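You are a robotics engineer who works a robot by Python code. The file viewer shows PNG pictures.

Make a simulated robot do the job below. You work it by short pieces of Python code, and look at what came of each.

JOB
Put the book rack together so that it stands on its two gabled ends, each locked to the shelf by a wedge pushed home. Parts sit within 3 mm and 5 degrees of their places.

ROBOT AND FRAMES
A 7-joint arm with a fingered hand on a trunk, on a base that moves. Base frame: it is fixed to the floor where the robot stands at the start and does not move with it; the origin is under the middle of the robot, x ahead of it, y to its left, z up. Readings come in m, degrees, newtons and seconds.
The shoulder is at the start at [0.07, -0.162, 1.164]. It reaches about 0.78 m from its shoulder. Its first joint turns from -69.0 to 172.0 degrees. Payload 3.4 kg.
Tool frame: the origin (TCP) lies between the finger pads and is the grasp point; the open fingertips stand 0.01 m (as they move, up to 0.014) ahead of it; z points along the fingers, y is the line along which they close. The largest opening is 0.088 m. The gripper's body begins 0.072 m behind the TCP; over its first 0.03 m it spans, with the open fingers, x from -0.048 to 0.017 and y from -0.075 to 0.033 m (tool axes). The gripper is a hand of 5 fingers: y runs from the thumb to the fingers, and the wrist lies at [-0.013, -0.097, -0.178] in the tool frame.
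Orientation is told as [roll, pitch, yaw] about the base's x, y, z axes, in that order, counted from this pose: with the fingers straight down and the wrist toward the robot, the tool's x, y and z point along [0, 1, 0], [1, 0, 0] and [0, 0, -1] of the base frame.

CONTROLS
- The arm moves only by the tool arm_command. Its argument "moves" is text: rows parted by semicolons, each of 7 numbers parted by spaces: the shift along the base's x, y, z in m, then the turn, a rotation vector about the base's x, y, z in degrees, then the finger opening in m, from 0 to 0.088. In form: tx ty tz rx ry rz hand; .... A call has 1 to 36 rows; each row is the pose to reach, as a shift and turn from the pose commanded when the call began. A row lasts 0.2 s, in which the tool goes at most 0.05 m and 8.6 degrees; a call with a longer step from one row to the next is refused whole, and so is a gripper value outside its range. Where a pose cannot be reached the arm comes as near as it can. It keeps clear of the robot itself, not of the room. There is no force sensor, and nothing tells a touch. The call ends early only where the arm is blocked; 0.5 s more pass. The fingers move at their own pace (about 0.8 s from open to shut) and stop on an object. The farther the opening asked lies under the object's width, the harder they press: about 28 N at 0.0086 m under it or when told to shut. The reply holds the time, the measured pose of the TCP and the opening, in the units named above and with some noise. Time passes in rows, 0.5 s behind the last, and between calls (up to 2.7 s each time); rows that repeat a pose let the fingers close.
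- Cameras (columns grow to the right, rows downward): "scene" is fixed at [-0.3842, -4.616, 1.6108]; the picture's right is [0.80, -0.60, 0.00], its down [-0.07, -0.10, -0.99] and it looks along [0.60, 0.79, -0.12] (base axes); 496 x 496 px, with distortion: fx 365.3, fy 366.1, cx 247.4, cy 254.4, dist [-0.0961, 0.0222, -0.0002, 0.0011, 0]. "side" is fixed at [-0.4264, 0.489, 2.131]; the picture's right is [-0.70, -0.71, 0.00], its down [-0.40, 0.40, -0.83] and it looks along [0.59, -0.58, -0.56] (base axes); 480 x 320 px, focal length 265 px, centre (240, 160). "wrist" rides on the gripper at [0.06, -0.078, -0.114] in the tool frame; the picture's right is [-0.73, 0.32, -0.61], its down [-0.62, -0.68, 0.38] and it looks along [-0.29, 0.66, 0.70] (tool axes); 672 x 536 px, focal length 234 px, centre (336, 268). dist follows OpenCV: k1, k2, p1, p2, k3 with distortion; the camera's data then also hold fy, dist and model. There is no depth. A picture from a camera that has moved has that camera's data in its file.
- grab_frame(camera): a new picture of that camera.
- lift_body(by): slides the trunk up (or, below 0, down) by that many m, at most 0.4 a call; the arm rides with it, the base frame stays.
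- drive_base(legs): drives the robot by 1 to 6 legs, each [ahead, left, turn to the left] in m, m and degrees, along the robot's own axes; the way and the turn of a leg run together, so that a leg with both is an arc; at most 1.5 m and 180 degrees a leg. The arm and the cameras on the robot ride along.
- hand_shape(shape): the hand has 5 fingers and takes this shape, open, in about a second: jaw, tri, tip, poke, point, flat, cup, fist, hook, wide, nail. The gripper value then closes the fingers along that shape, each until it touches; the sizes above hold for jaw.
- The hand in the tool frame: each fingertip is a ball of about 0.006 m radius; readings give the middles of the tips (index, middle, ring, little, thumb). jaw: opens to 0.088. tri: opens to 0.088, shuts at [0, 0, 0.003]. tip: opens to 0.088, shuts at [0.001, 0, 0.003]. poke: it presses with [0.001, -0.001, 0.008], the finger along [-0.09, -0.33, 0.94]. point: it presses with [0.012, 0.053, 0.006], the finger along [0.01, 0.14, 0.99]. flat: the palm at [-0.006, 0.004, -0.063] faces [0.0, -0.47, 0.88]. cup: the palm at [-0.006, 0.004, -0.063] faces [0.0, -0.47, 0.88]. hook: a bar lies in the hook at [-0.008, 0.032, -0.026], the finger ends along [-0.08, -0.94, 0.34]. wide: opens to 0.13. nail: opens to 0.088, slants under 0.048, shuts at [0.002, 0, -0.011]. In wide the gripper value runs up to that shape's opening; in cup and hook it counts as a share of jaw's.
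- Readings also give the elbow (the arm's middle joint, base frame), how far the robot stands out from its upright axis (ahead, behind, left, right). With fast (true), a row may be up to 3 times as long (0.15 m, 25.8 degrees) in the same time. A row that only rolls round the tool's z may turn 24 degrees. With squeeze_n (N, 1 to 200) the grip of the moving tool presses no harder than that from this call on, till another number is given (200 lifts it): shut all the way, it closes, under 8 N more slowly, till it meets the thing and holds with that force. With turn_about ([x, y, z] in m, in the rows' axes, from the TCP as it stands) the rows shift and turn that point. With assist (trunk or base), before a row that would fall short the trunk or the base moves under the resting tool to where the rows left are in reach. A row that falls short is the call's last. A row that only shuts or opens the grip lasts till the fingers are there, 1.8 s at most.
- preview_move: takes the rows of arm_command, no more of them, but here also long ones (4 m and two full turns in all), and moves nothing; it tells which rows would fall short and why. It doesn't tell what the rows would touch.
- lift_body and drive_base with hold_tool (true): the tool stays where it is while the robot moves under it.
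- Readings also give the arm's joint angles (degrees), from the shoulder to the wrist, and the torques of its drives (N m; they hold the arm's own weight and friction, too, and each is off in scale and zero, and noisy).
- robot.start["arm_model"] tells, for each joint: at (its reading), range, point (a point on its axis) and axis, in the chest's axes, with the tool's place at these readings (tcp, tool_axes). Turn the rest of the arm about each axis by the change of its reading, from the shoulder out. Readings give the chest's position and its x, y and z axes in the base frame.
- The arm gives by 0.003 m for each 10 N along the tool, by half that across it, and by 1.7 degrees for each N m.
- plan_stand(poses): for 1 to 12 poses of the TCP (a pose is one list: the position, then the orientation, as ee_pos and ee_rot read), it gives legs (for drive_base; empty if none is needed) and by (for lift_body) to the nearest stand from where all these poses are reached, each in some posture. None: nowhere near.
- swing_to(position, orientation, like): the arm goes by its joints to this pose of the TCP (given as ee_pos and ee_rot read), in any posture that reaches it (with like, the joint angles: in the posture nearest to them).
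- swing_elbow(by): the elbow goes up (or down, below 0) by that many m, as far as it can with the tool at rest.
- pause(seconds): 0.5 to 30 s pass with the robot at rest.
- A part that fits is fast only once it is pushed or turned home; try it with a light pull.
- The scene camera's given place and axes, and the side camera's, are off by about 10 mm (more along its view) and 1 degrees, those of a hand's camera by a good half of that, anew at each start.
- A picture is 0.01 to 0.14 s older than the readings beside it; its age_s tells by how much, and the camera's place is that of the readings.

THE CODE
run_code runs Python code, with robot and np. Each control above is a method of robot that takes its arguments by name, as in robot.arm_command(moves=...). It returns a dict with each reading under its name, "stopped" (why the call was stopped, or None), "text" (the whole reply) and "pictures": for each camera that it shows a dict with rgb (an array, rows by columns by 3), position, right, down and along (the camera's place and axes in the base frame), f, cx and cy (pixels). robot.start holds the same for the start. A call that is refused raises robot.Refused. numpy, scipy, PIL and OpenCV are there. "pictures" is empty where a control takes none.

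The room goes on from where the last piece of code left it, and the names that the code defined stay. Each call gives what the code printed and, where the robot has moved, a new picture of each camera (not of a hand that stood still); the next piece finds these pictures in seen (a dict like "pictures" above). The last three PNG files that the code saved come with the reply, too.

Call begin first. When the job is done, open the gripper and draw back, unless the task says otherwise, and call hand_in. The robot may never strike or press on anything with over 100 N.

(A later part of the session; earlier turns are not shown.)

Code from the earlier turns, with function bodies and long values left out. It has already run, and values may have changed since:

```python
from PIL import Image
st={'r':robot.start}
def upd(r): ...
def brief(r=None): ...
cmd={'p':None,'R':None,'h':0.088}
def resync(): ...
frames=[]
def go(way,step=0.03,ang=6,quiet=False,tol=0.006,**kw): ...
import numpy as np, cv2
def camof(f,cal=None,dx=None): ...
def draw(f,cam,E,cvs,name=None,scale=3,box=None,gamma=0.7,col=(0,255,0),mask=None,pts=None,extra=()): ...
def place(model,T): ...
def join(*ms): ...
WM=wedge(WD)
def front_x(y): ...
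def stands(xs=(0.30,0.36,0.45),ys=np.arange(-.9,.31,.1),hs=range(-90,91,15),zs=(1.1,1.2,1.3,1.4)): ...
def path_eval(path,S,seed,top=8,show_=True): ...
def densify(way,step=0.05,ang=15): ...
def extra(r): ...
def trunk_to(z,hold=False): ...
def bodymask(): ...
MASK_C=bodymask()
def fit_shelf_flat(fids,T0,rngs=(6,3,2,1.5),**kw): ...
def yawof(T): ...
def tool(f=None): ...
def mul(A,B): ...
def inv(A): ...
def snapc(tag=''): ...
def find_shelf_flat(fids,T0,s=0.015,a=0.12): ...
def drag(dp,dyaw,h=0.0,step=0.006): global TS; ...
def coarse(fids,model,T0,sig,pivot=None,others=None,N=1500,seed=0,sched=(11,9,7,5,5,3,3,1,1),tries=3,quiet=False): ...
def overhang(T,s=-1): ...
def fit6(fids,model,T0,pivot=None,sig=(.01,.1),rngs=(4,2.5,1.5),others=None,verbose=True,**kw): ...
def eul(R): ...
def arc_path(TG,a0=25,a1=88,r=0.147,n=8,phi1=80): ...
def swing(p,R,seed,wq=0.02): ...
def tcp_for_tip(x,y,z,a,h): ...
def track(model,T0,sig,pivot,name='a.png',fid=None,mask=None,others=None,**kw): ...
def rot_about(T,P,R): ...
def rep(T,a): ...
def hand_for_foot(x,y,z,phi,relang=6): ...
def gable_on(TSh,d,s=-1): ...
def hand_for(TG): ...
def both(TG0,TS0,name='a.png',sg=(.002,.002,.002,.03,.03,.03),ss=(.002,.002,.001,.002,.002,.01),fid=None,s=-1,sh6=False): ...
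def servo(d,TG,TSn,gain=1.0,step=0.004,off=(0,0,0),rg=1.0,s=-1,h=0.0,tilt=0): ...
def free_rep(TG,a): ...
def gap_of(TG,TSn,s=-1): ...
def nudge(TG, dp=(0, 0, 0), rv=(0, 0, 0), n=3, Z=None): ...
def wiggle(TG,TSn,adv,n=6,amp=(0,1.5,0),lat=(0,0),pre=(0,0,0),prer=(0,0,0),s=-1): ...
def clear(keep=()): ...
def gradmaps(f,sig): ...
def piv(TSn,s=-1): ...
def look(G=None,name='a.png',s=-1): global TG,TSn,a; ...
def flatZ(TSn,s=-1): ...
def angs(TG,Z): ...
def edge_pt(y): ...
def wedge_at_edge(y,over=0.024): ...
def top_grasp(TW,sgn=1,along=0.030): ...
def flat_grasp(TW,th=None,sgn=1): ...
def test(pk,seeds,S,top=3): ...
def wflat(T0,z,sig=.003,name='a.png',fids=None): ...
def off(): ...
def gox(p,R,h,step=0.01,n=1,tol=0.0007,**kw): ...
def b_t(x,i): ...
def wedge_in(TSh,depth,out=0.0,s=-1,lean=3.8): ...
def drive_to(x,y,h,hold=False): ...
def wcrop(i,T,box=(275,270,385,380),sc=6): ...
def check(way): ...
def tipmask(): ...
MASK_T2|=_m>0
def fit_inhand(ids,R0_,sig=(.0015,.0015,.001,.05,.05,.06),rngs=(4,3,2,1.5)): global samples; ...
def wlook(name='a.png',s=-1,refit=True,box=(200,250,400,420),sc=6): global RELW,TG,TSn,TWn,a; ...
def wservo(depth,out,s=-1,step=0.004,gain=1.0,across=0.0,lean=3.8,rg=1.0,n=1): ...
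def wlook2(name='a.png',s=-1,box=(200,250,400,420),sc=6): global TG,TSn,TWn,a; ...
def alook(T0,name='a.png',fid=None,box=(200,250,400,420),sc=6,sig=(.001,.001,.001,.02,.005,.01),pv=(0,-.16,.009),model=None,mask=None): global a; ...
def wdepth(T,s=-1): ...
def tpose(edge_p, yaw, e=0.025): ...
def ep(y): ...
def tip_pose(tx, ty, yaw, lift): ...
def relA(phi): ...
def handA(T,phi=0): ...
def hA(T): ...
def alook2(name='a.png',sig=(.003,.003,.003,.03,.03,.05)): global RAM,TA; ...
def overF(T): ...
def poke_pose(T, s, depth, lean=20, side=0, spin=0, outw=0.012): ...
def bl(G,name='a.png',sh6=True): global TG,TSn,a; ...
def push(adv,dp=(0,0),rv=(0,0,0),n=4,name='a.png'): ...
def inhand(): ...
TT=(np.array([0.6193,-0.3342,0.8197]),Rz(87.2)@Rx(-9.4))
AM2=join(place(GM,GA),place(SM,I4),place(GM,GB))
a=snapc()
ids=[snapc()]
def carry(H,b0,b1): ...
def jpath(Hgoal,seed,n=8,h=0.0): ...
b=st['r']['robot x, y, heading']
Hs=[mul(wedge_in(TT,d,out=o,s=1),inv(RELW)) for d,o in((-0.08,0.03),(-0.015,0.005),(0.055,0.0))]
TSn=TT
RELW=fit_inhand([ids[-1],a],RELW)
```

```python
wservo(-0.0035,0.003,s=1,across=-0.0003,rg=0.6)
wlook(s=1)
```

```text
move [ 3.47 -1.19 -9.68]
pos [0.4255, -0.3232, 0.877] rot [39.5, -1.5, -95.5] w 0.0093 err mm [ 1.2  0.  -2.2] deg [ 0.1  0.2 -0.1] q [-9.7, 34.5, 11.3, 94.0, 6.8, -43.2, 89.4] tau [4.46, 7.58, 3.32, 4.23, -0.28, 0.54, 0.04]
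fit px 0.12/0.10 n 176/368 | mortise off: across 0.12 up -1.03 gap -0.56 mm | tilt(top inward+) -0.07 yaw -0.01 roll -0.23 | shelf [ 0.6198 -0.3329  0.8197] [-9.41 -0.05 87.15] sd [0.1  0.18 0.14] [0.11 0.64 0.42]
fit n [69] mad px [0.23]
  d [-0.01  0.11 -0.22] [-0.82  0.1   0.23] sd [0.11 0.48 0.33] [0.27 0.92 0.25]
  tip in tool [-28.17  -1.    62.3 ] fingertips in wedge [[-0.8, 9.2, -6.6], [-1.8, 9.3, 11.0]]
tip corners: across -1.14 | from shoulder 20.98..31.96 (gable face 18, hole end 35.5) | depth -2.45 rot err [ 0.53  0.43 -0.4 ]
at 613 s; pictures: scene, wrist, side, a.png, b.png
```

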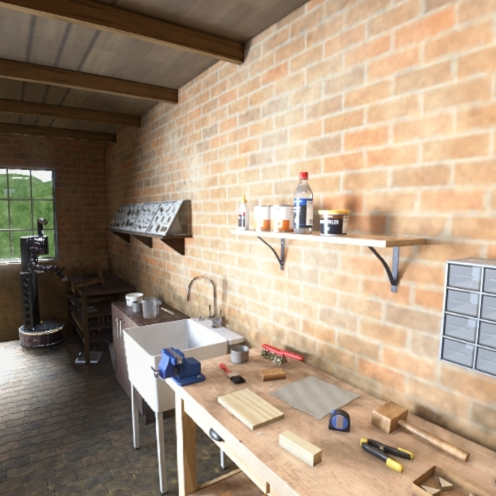

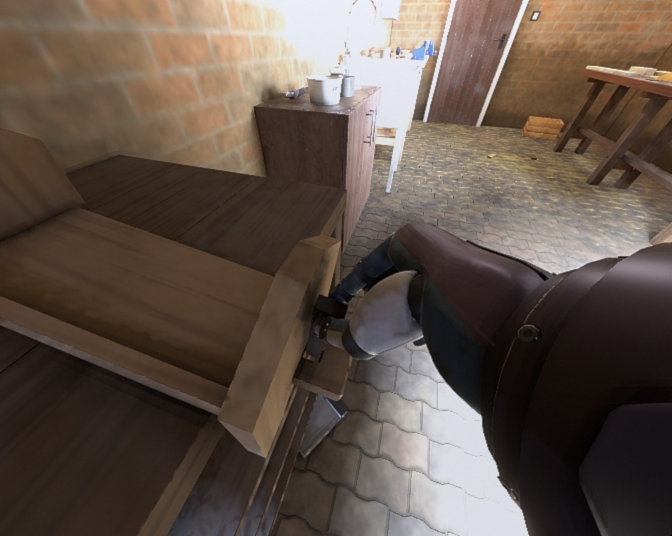

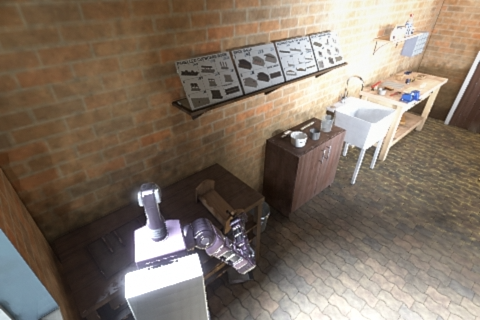

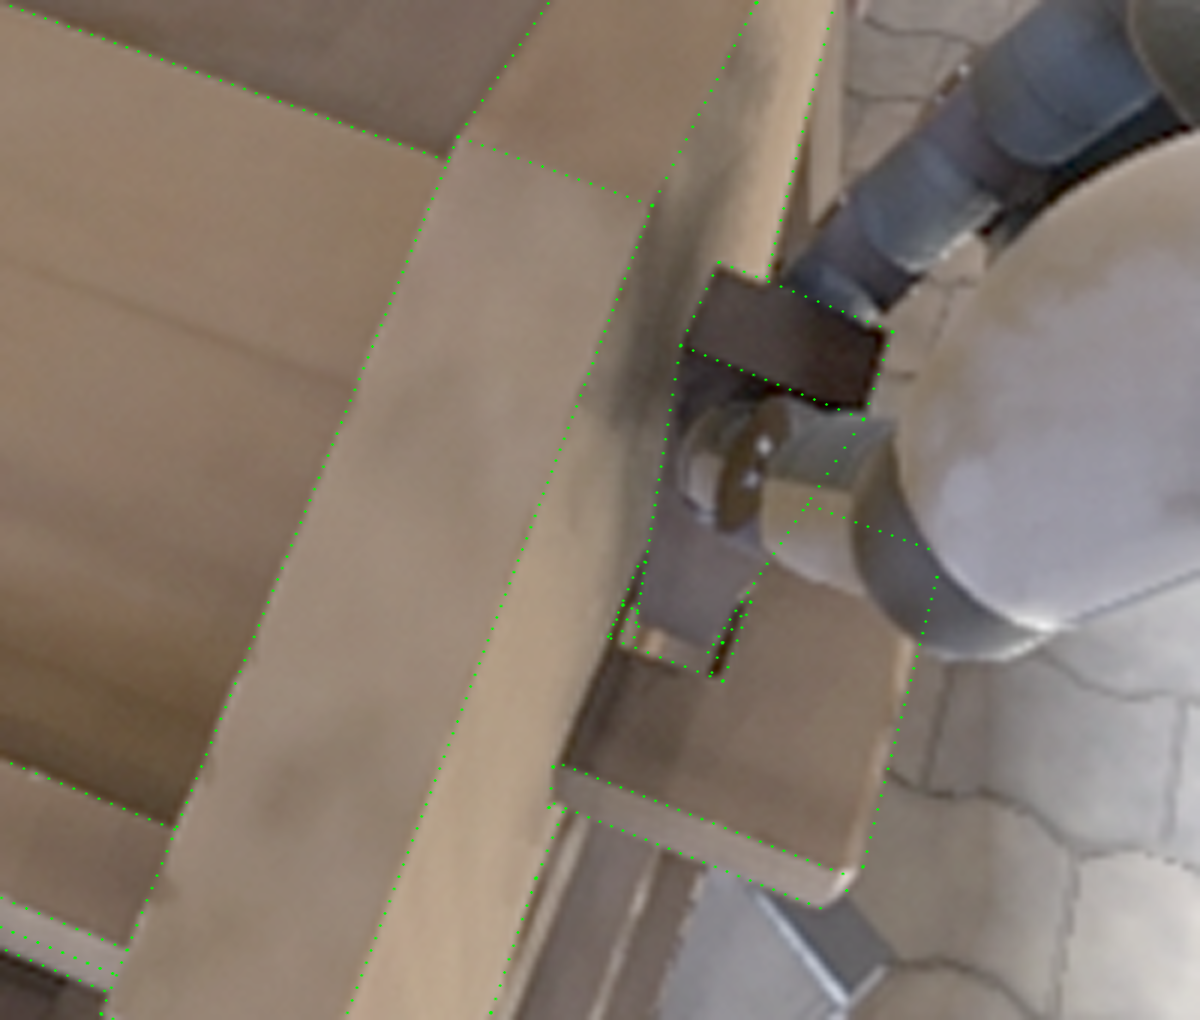

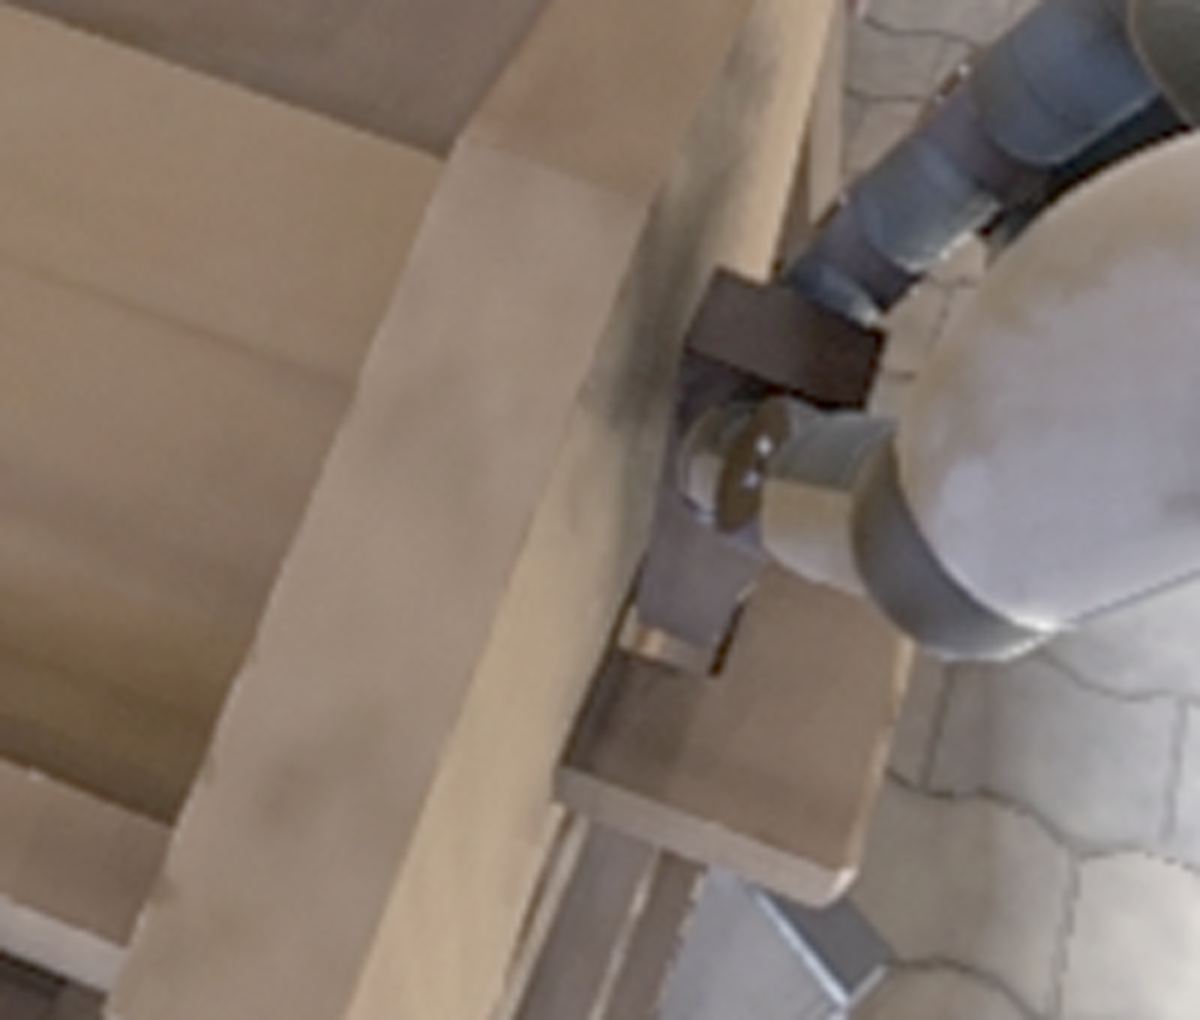

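```python
wservo(-0.0025,0.003,s=1,across=-0.0003,rg=0.0)
wlook(s=1,refit=False)
A1=np.array(Image.open('b.png'))[450:800,480:880]
p=cmd['p'].copy();r=go([(p-TSn[1][:,2]*0.0065,cmd['R'],0)],step=0.0015)
wlook(s=1,refit=False)
A2=np.array(Image.open('b.png'))[450:800,480:880];Image.fromarray(np.hstack([A1,A2])).save('b.png')
```

```text
move [ 0.07  0.83 -0.32]
pos [0.4257, -0.3232, 0.8774] rot [39.5, -1.5, -95.5] w 0.0093 err mm [ 1.3 -0.8 -1.5] deg [ 0.1  0.2 -0.1] q [-9.7, 34.5, 11.3, 94.1, 6.8, -43.3, 89.4] tau [4.14, 8.27, 3.3, 4.35, -0.21, 0.47, 0.02]
fit px 0.13/0.10 n 178/380 | mortise off: across 0.12 up -0.95 gap -0.73 mm | tilt(top inward+) -0.06 yaw -0.02 roll -0.22 | shelf [ 0.6196 -0.3329  0.8197] [-9.43 -0.04 87.16] sd [0.1  0.19 0.14] [0.11 0.66 0.42]
tip corners: across -1.14 | from shoulder 20.54..31.52 (gable face 18, hole end 35.5) | depth -2.92 rot err [ 0.54  0.43 -0.42]
pos [0.4276, -0.323, 0.872] rot [39.5, -1.5, -95.5] w 0.0093 err mm [ 2.2 -0.6 -0.5] deg [ 0.1  0.2 -0.1] q [-9.2, 33.8, 11.0, 93.0, 6.1, -42.4, 89.3] tau [4.35, 7.56, 3.14, 4.09, -0.2, 0.51, 0.01]
fit px 0.14/0.10 n 185/378 | mortise off: across 0.14 up -0.92 gap -0.66 mm | tilt(top inward+) -0.04 yaw -0.02 roll -0.21 | shelf [ 0.6202 -0.3336  0.8202] [-9.39 -0.01 87.17] sd [0.1  0.18 0.13] [0.11 0.61 0.41]
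tip corners: across -0.19 | from shoulder 20.02..31.00 (gable face 18, hole end 35.5) | depth 2.89 rot err [ 0.52  0.46 -0.41]
at 615 s; pictures: scene, wrist, side, a.png, b.png
```

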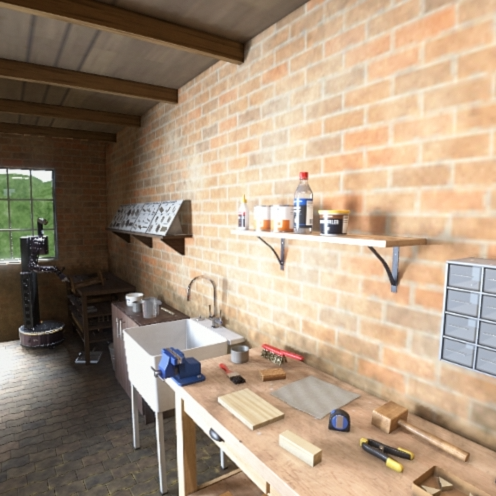

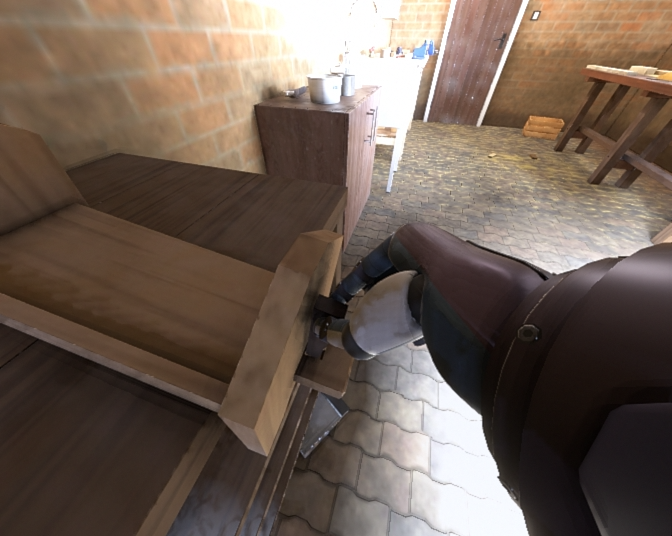

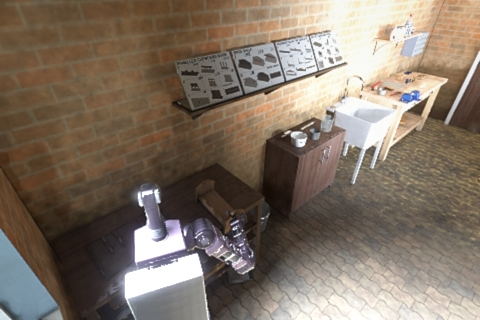

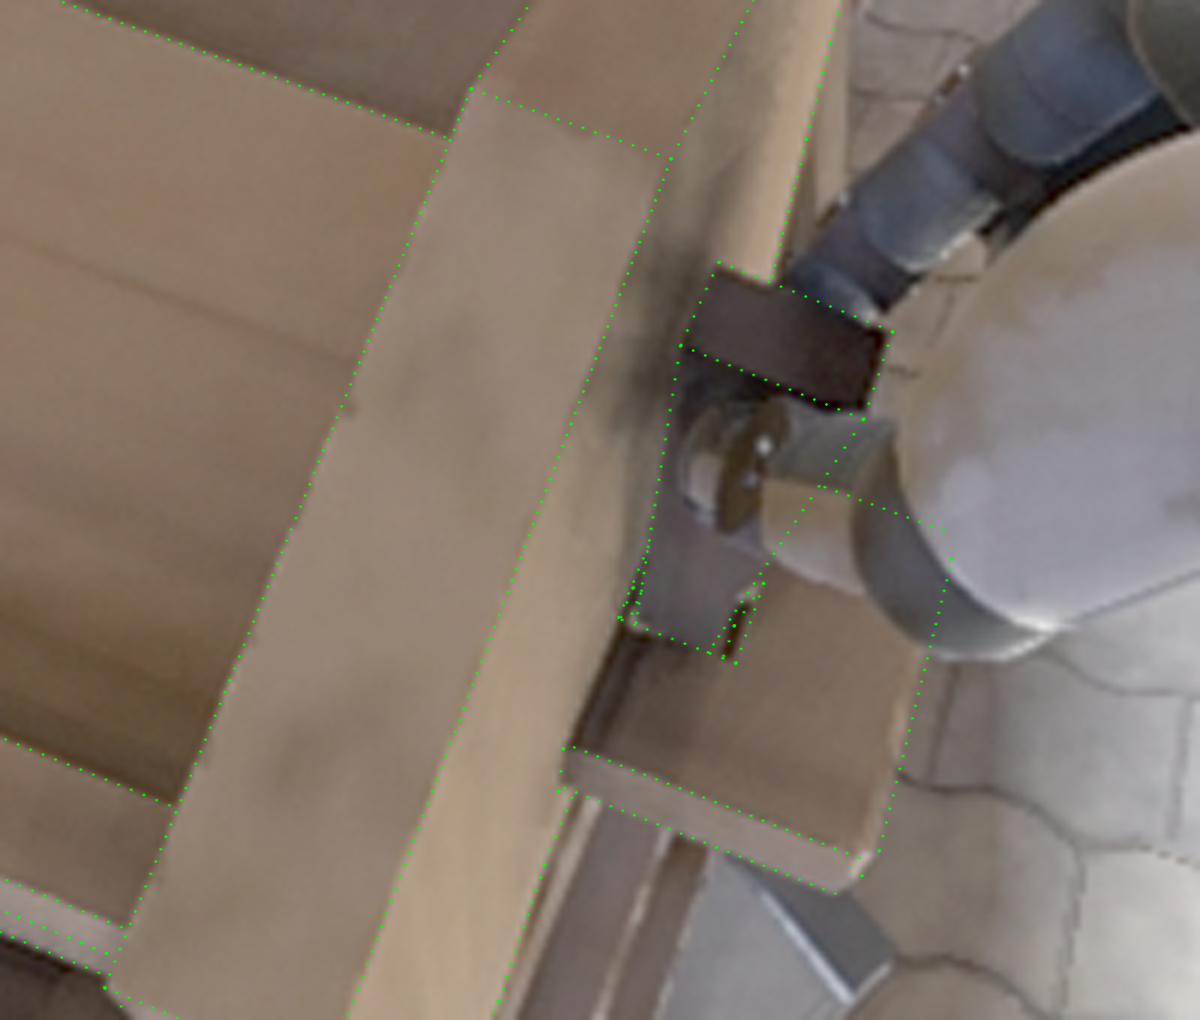

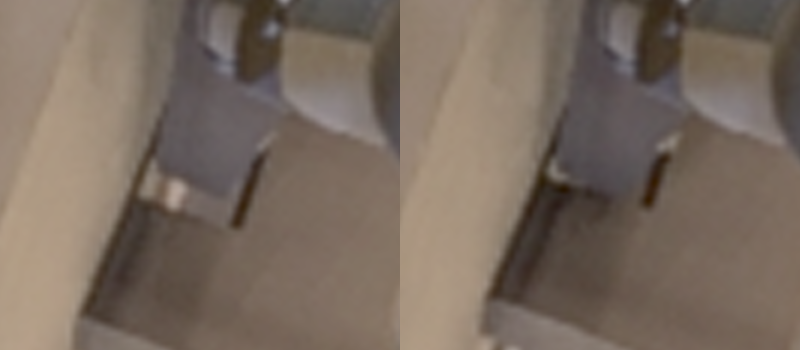

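```python
p=cmd['p'].copy();r=go([(p-TSn[1][:,2]*0.005,cmd['R'],0)],step=0.0015)
wlook(s=1,refit=False)
Image.fromarray(np.hstack([wcrop(i,mul(tool(i),RELW)) for i in (a-1,a)])).save('b.png')
```

```text
pos [0.4272, -0.3223, 0.8662] rot [39.5, -1.5, -95.5] w 0.0093 err mm [ 0.9  0.2 -1.4] deg [ 0.1  0.2 -0.1] q [-8.8, 33.4, 10.7, 91.8, 5.7, -41.4, 89.2] tau [4.21, 7.49, 3.17, 4.13, -0.21, 0.5, 0.02]
fit px 0.13/0.12 n 191/374 | mortise off: across 0.16 up -0.87 gap -0.37 mm | tilt(top inward+) -0.04 yaw 0.01 roll -0.20 | shelf [ 0.6201 -0.3332  0.8197] [-9.39 -0.05 87.13] sd [0.09 0.16 0.13] [0.11 0.5  0.41]
tip corners: across -0.54 | from shoulder 20.49..31.47 (gable face 18, hole end 35.5) | depth 8.23 rot err [ 0.53  0.44 -0.41]
at 616 s; pictures: scene, wrist, side, a.png, b.png
```

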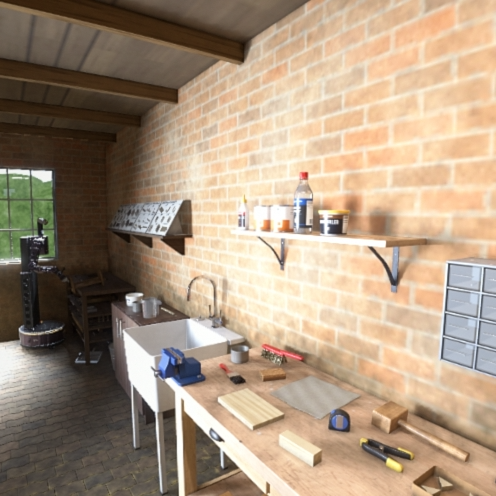

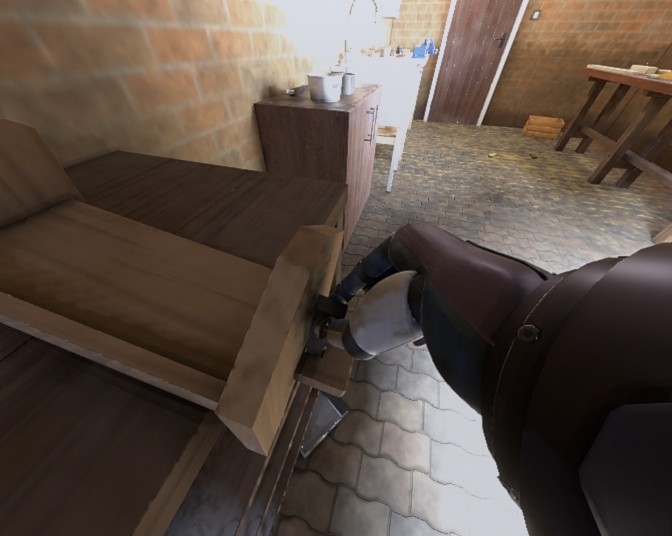

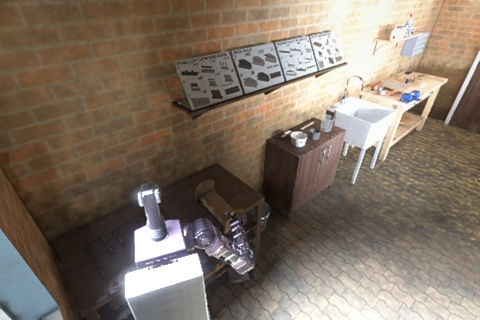

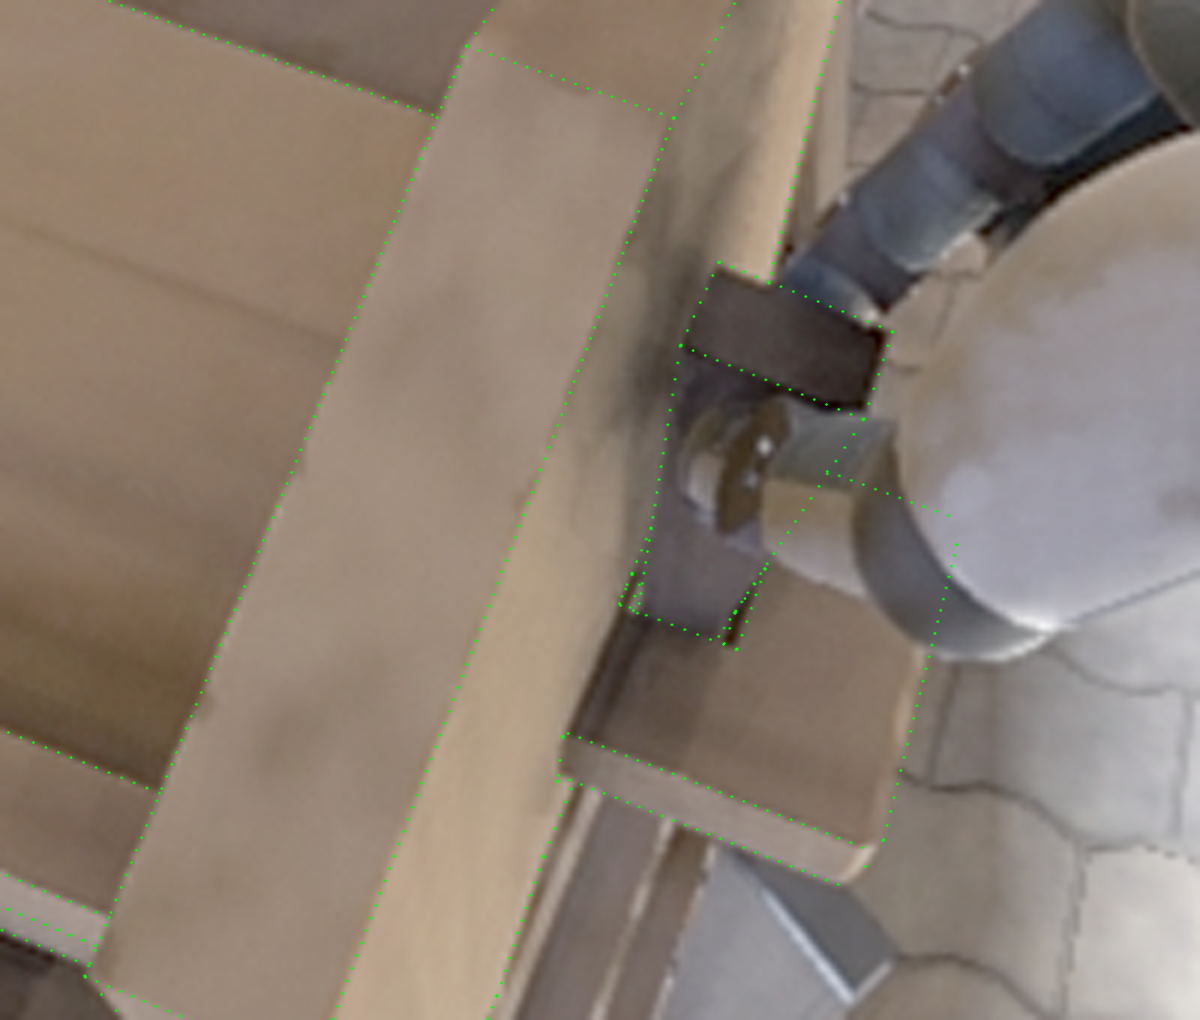

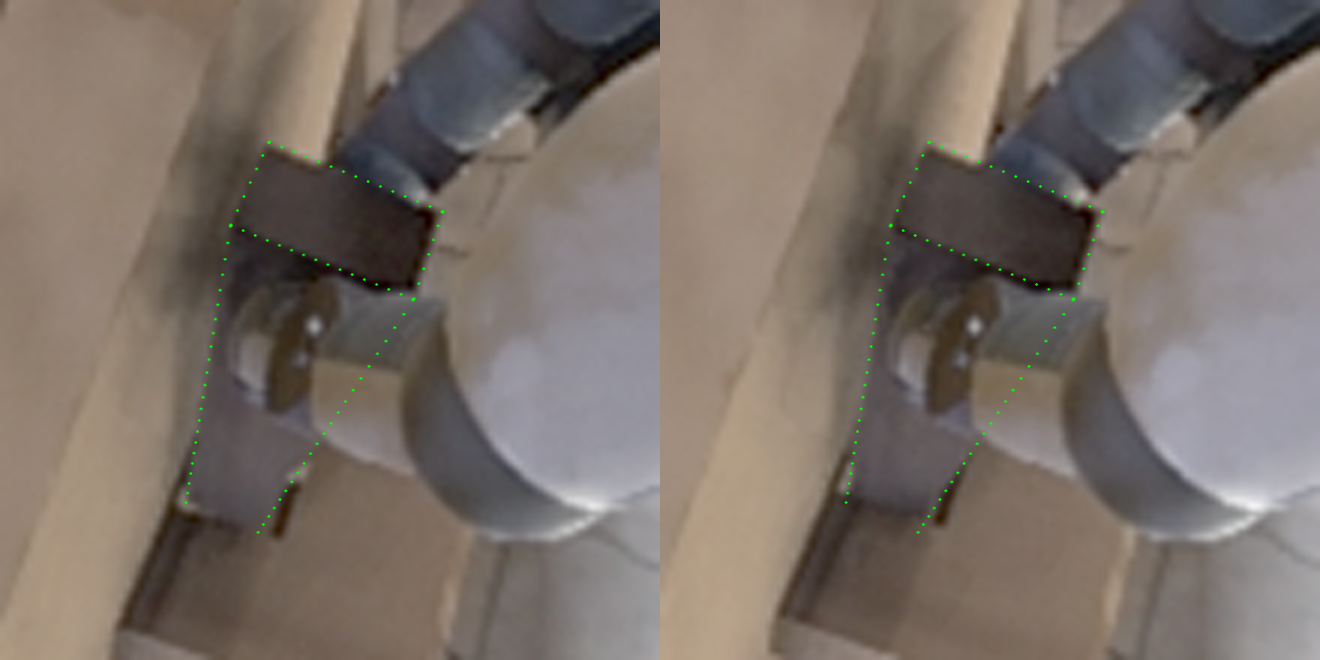

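```python
wservo(0.025,0.001,s=1,across=-0.0004,rg=0.3,step=0.003,gain=0.8)
wlook(s=1,refit=False)
wservo(0.042,0.0,s=1,across=-0.0004,rg=0.0,step=0.003,gain=0.9)
TA=alook(TT,mask=MASK_C|MASK_T2,model=AM2,pv=(0,.16,.009));wdepth(TA,1)
Image.fromarray(np.hstack([wcrop(i,mul(tool(i),RELW)) for i in (a-1,a)])).save('b.png')
```

```text
move [  3.98  -0.08 -16.71]
pos [0.4304, -0.3222, 0.8515] rot [39.5, -1.5, -95.5] w 0.0093 err mm [0.4 0.5 0.7] deg [-0.   0.4 -0.2] q [-7.6, 32.8, 8.8, 88.0, 3.8, -38.5, 90.7] tau [3.61, 7.17, 3.3, 4.46, -0.27, 0.55, 0.04]
fit px 0.16/0.09 n 213/355 | mortise off: across 0.21 up -0.44 gap -0.84 mm | tilt(top inward+) -0.01 yaw -0.01 roll -0.20 | shelf [ 0.6184 -0.3326  0.8203] [-9.44  0.01 87.16] sd [0.09 0.14 0.11] [0.12 0.73 0.4 ]
tip corners: across -0.58 | from shoulder 19.19..30.17 (gable face 18, hole end 35.5) | depth 24.83 rot err [ 0.59  0.44 -0.45]
move [  3.94  -0.04 -17.12]
pos [0.4353, -0.3214, 0.8333] rot [39.5, -1.5, -95.5] w 0.0093 err mm [ 1.3  1.4 -0.4] deg [-0.   0.4 -0.2] q [-5.8, 31.1, 8.1, 83.6, 2.1, -35.4, 90.3] tau [4.64, 6.77, 2.21, 4.2, -0.14, 0.51, -0.04]
assembly [ 0.6209 -0.3328  0.8201] [-9.49  0.07 87.15] px 0.19 n 574
   tip corners: across -0.40 | from shoulder 19.19..30.17 | depth 42.31
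at 619 s; pictures: scene, wrist, side, a.png, b.png
```

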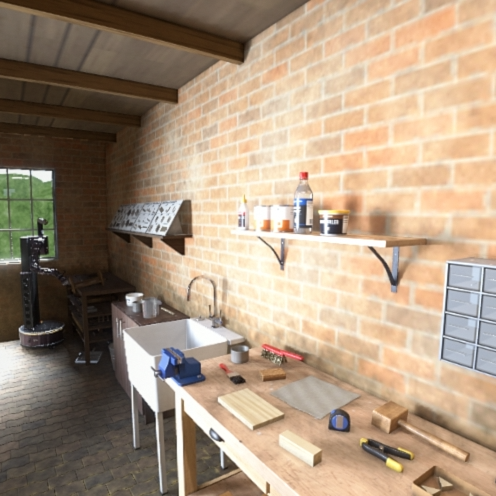

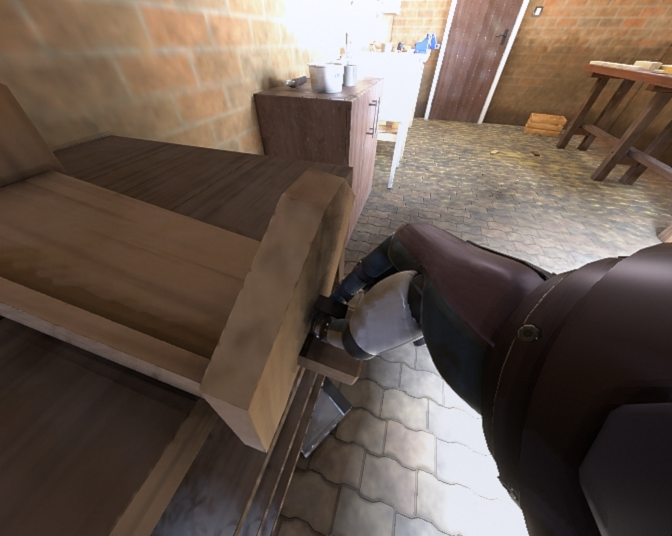

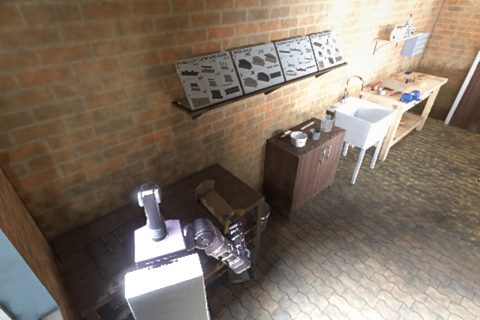

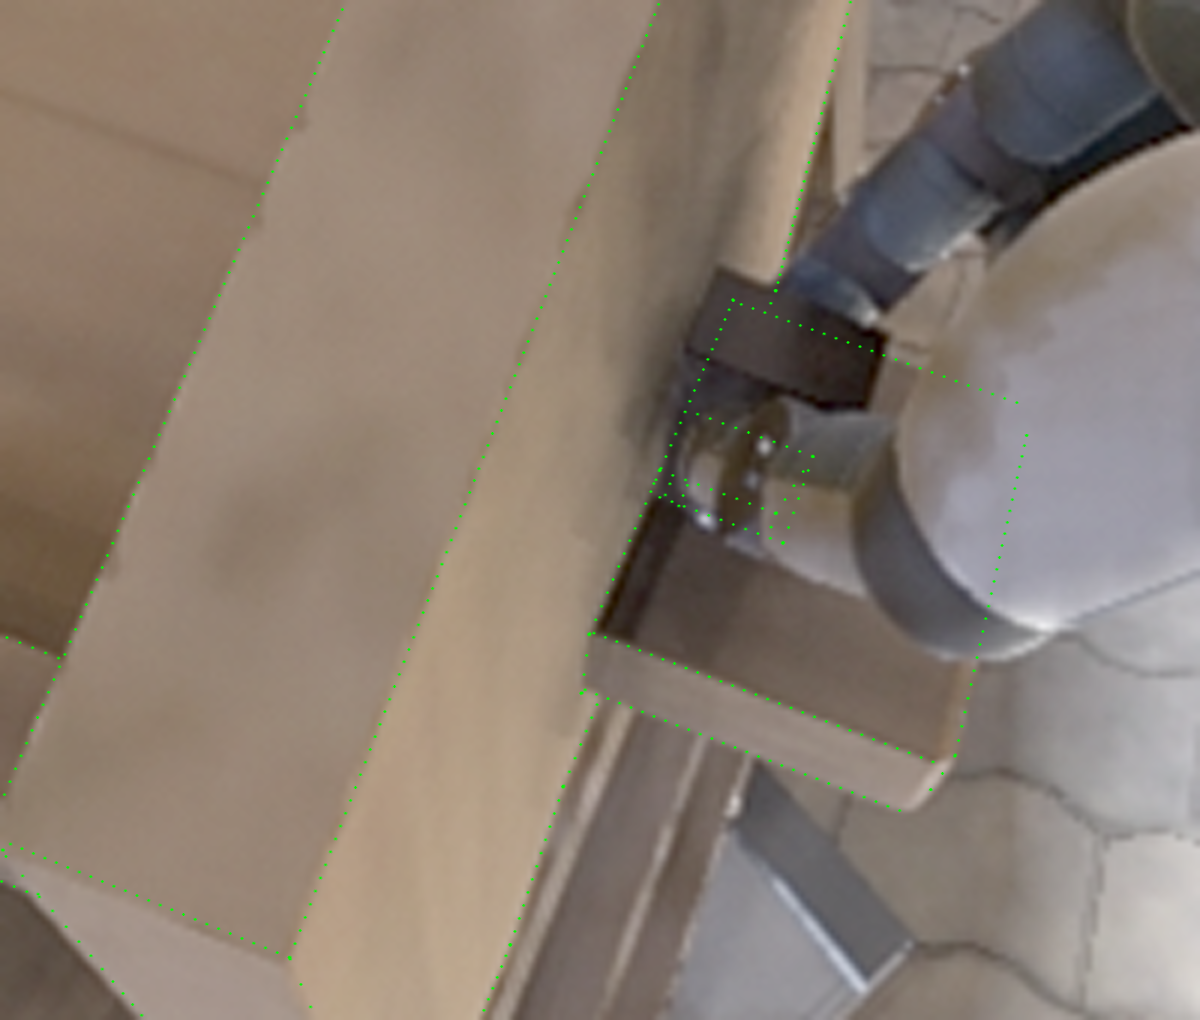

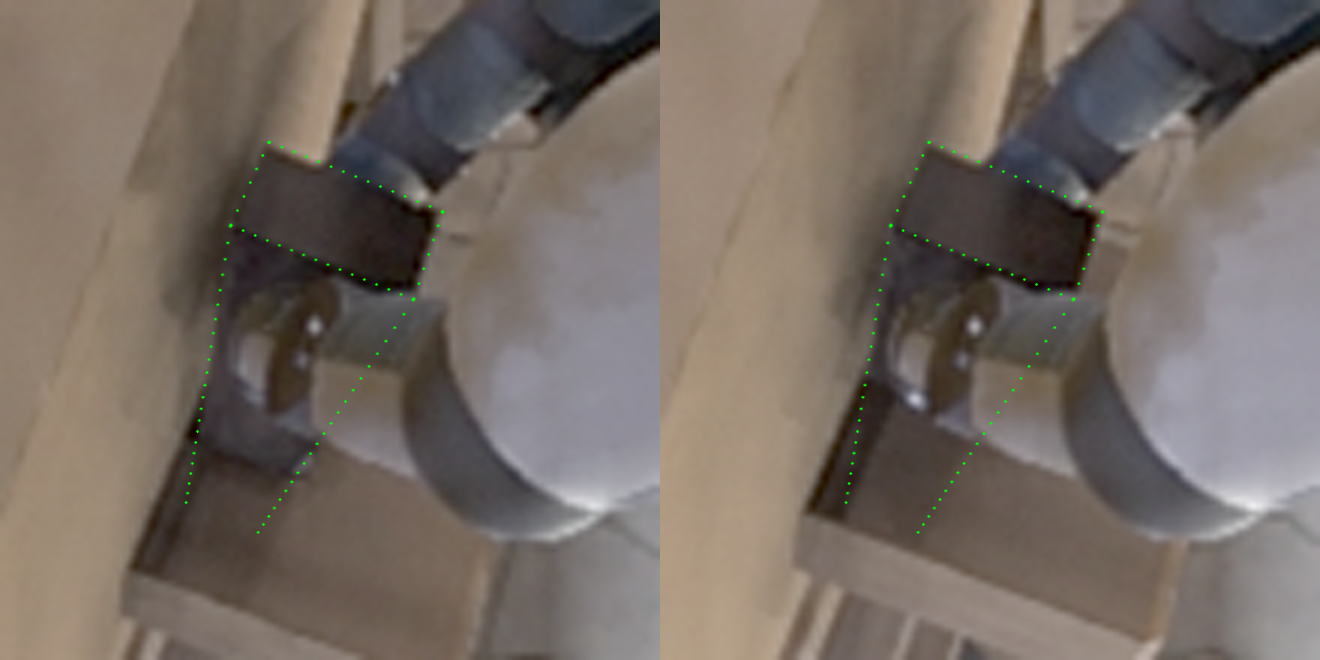

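```python
dn_=-TA[1][:,2];inw=-TA[1][:,1]
for st_,i_ in((0.006,0.0006),(0.004,0.0002),(0.0025,0)):
    r=go([(cmd['p']+dn_*st_+inw*i_,cmd['R'],0)],step=0.0012)
    TA=alook(TA,mask=MASK_C|MASK_T2,model=AM2,pv=(0,.16,.009));wdepth(TA,1)
Image.fromarray(np.hstack([wcrop(i,mul(tool(i),RELW)) for i in (a-1,a)])).save('b.png')
```

```text
pos [0.4364, -0.3225, 0.8265] rot [39.5, -1.5, -95.5] w 0.0093 err mm [ 0.9  0.3 -1.3] deg [-0.   0.4 -0.2] q [-5.1, 30.4, 7.9, 82.2, 1.5, -34.4, 90.2] tau [3.94, 6.08, 2.14, 4.35, 0.02, 0.43, -0.01]
assembly [ 0.6211 -0.3331  0.8193] [-9.48  0.07 87.17] px 0.19 n 582
   tip corners: across -0.20 | from shoulder 18.55..29.53 | depth 48.23
pos [0.4376, -0.3214, 0.8234] rot [39.6, -1.5, -95.4] w 0.0093 err mm [ 1.2  1.5 -0.5] deg [-0.   0.3 -0.1] q [-4.7, 30.1, 7.8, 81.1, 1.2, -33.6, 90.1] tau [3.31, 6.58, 1.42, 3.81, 0.12, 0.09, -0.09]
assembly [ 0.6201 -0.3325  0.8201] [-9.47  0.06 87.23] px 0.21 n 587
   tip corners: across -0.34 | from shoulder 18.57..29.55 | depth 51.82
pos [0.4359, -0.3228, 0.8231] rot [39.5, -1.6, -95.6] w 0.0092 err mm [-0.9  0.1  1.6] deg [-0.1  0.4 -0.3] q [-4.6, 30.1, 7.8, 80.7, 1.2, -33.2, 90.0] tau [2.94, 5.35, 1.37, 2.31, 0.0, -0.1, -0.12]
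assembly [ 0.6198 -0.3334  0.8197] [-9.35  0.05 86.98] px 0.19 n 579
   tip corners: across -0.64 | from shoulder 18.66..29.64 | depth 52.42
at 623 s; pictures: scene, wrist, side, a.png, b.png
```

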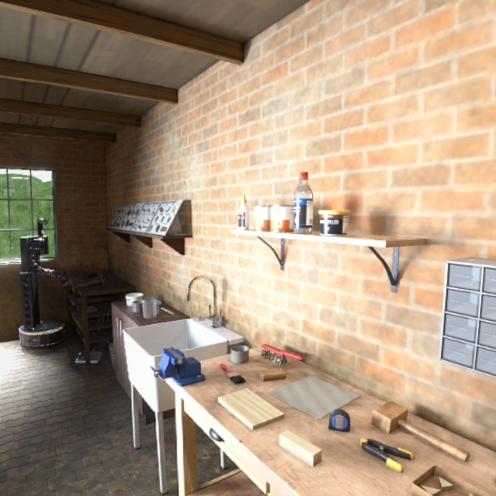

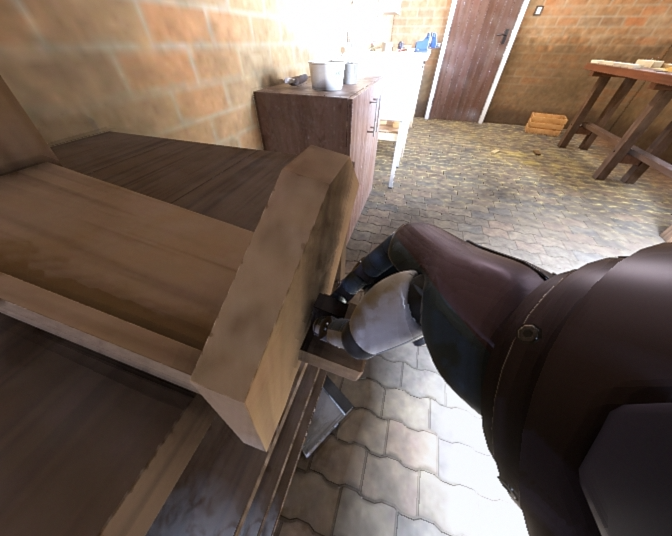

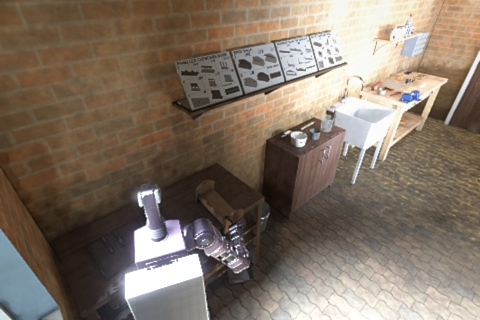

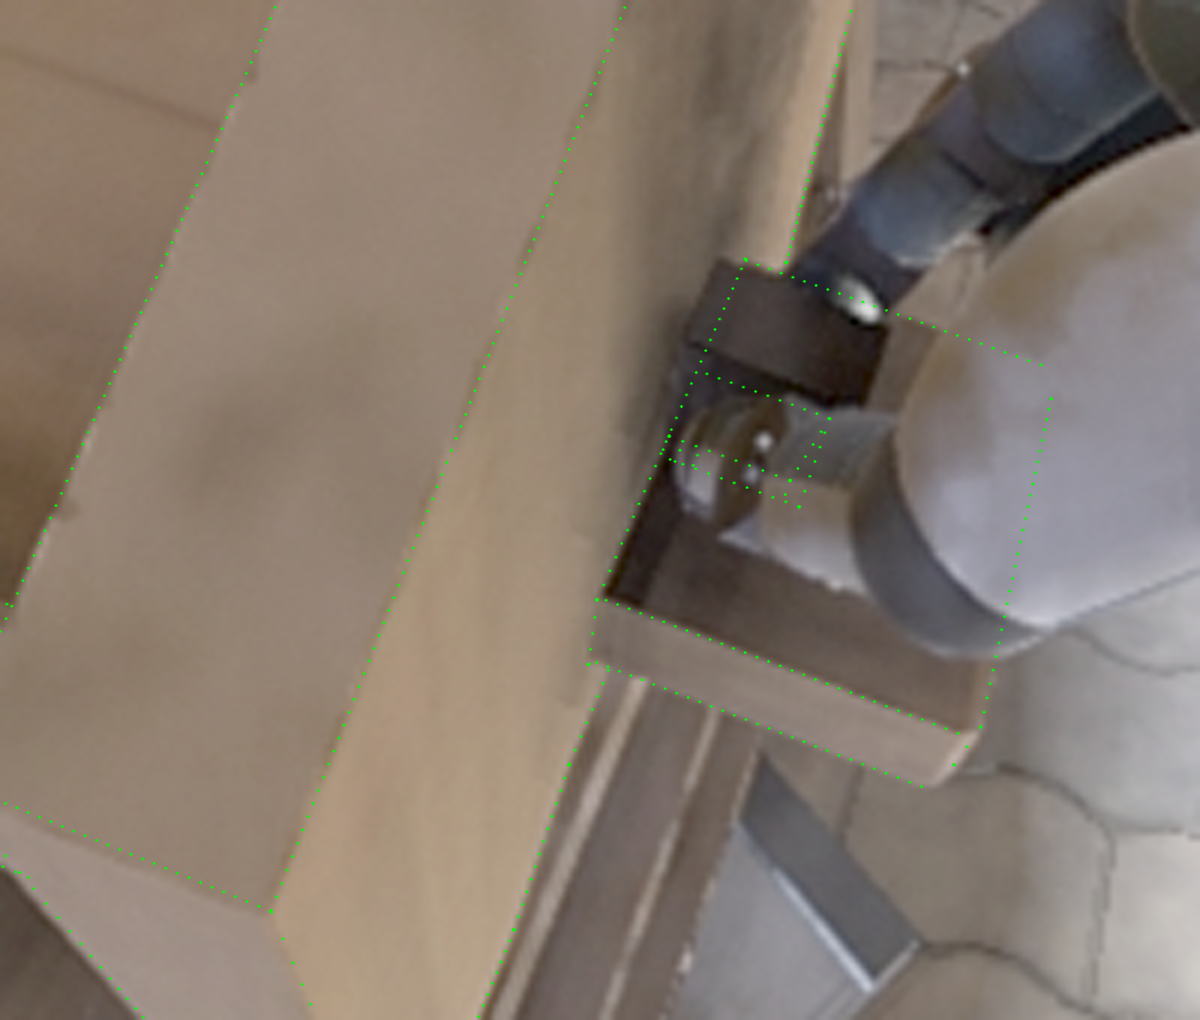

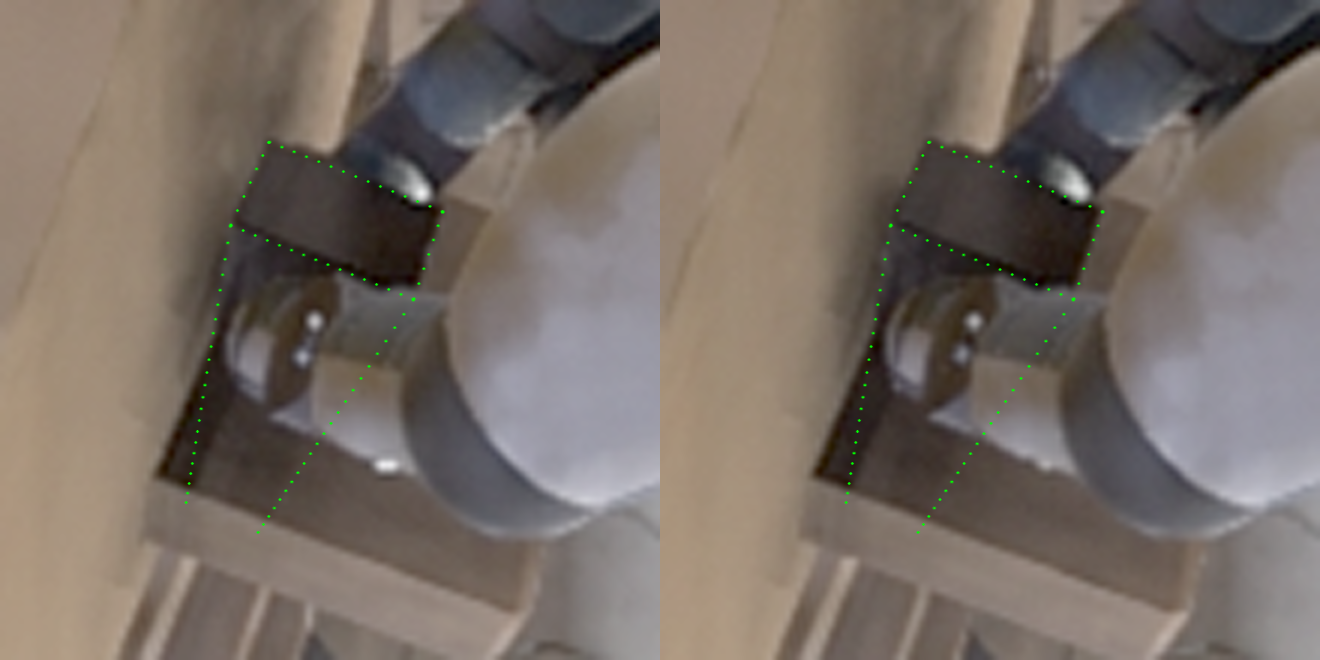

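```python
r=go([(cmd['p']+dn_*0.002,cmd['R'],0)],step=0.001)
TA=alook(TA,None,mask=MASK_C|MASK_T2,model=AM2,pv=(0,.16,.009));wdepth(TA,1)
r=go([(cmd['p']-dn_*0.0045,cmd['R'],0)],step=0.0015)
p=cmd['p'].copy();R=cmd['R'].copy()
r=go([(p-inw*0.001,R,0.02,2),(p-inw*0.002,R,0.032,2)],step=0.002)
r=go([(p-inw*0.012-dn_*0.012,R,0.032),(p-inw*0.04-dn_*0.05,R,0.032),(p-inw*0.06-dn_*0.08,R,0.032,2)],step=0.012)
TA=alook(TA,None,mask=MASK_C|MASK_T2,model=AM2,pv=(0,.16,.009));idb=[a]
m=join(place(AM2,TA),place(WM,wedge_in(TA,0.052,s=1)));draw(frames[a],camof(frames[a]),m[0],m[1],'a.png',box=(180,260,360,420),scale=6,gamma=0.55);
```

```text
pos [0.4363, -0.3228, 0.8218] rot [39.6, -1.6, -95.5] w 0.0093 err mm [-0.8  0.1  2.3] deg [-0.1  0.3 -0.2] q [-4.4, 30.0, 7.8, 80.3, 1.2, -32.9, 89.9] tau [2.24, 5.71, 0.79, 2.02, 0.17, -0.22, -0.13]
assembly [ 0.6203 -0.3325  0.8197] [-9.37 -0.   87.15] px 0.19 n 578
   tip corners: across -0.81 | from shoulder 18.58..29.56 | depth 52.98
pos [0.4367, -0.322, 0.8236] rot [39.5, -1.6, -95.6] w 0.0094 err mm [ 0.3  0.9 -0.3] deg [-0.1  0.4 -0.3] q [-4.7, 30.0, 7.9, 81.0, 1.3, -33.5, 89.9] tau [3.21, 6.64, 1.77, 3.85, 0.09, 0.09, -0.07]
pos [0.4339, -0.3226, 0.8227] rot [39.5, -1.5, -95.5] w 0.0302 err mm [-0.5  0.2 -0.9] deg [-0.   0.4 -0.2] q [-5.0, 30.1, 8.0, 81.0, 1.4, -33.3, 89.9] tau [3.85, 8.01, 2.92, 4.18, -0.09, 0.55, 0.03]
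pos [0.3644, -0.318, 0.8914] rot [39.5, -1.5, -95.5] w 0.0302 err mm [ 0.3  1.2 -1.6] deg [-0.   0.4 -0.2] q [-23.8, 38.7, 18.5, 102.0, 11.4, -40.9, 92.2] tau [2.32, 7.77, 3.73, 3.5, -0.23, 0.5, 0.02]
assembly [ 0.62   -0.333   0.8194] [-9.42  0.18 87.03] px 0.18 n 512
at 629 s; pictures: scene, wrist, side, a.png
```

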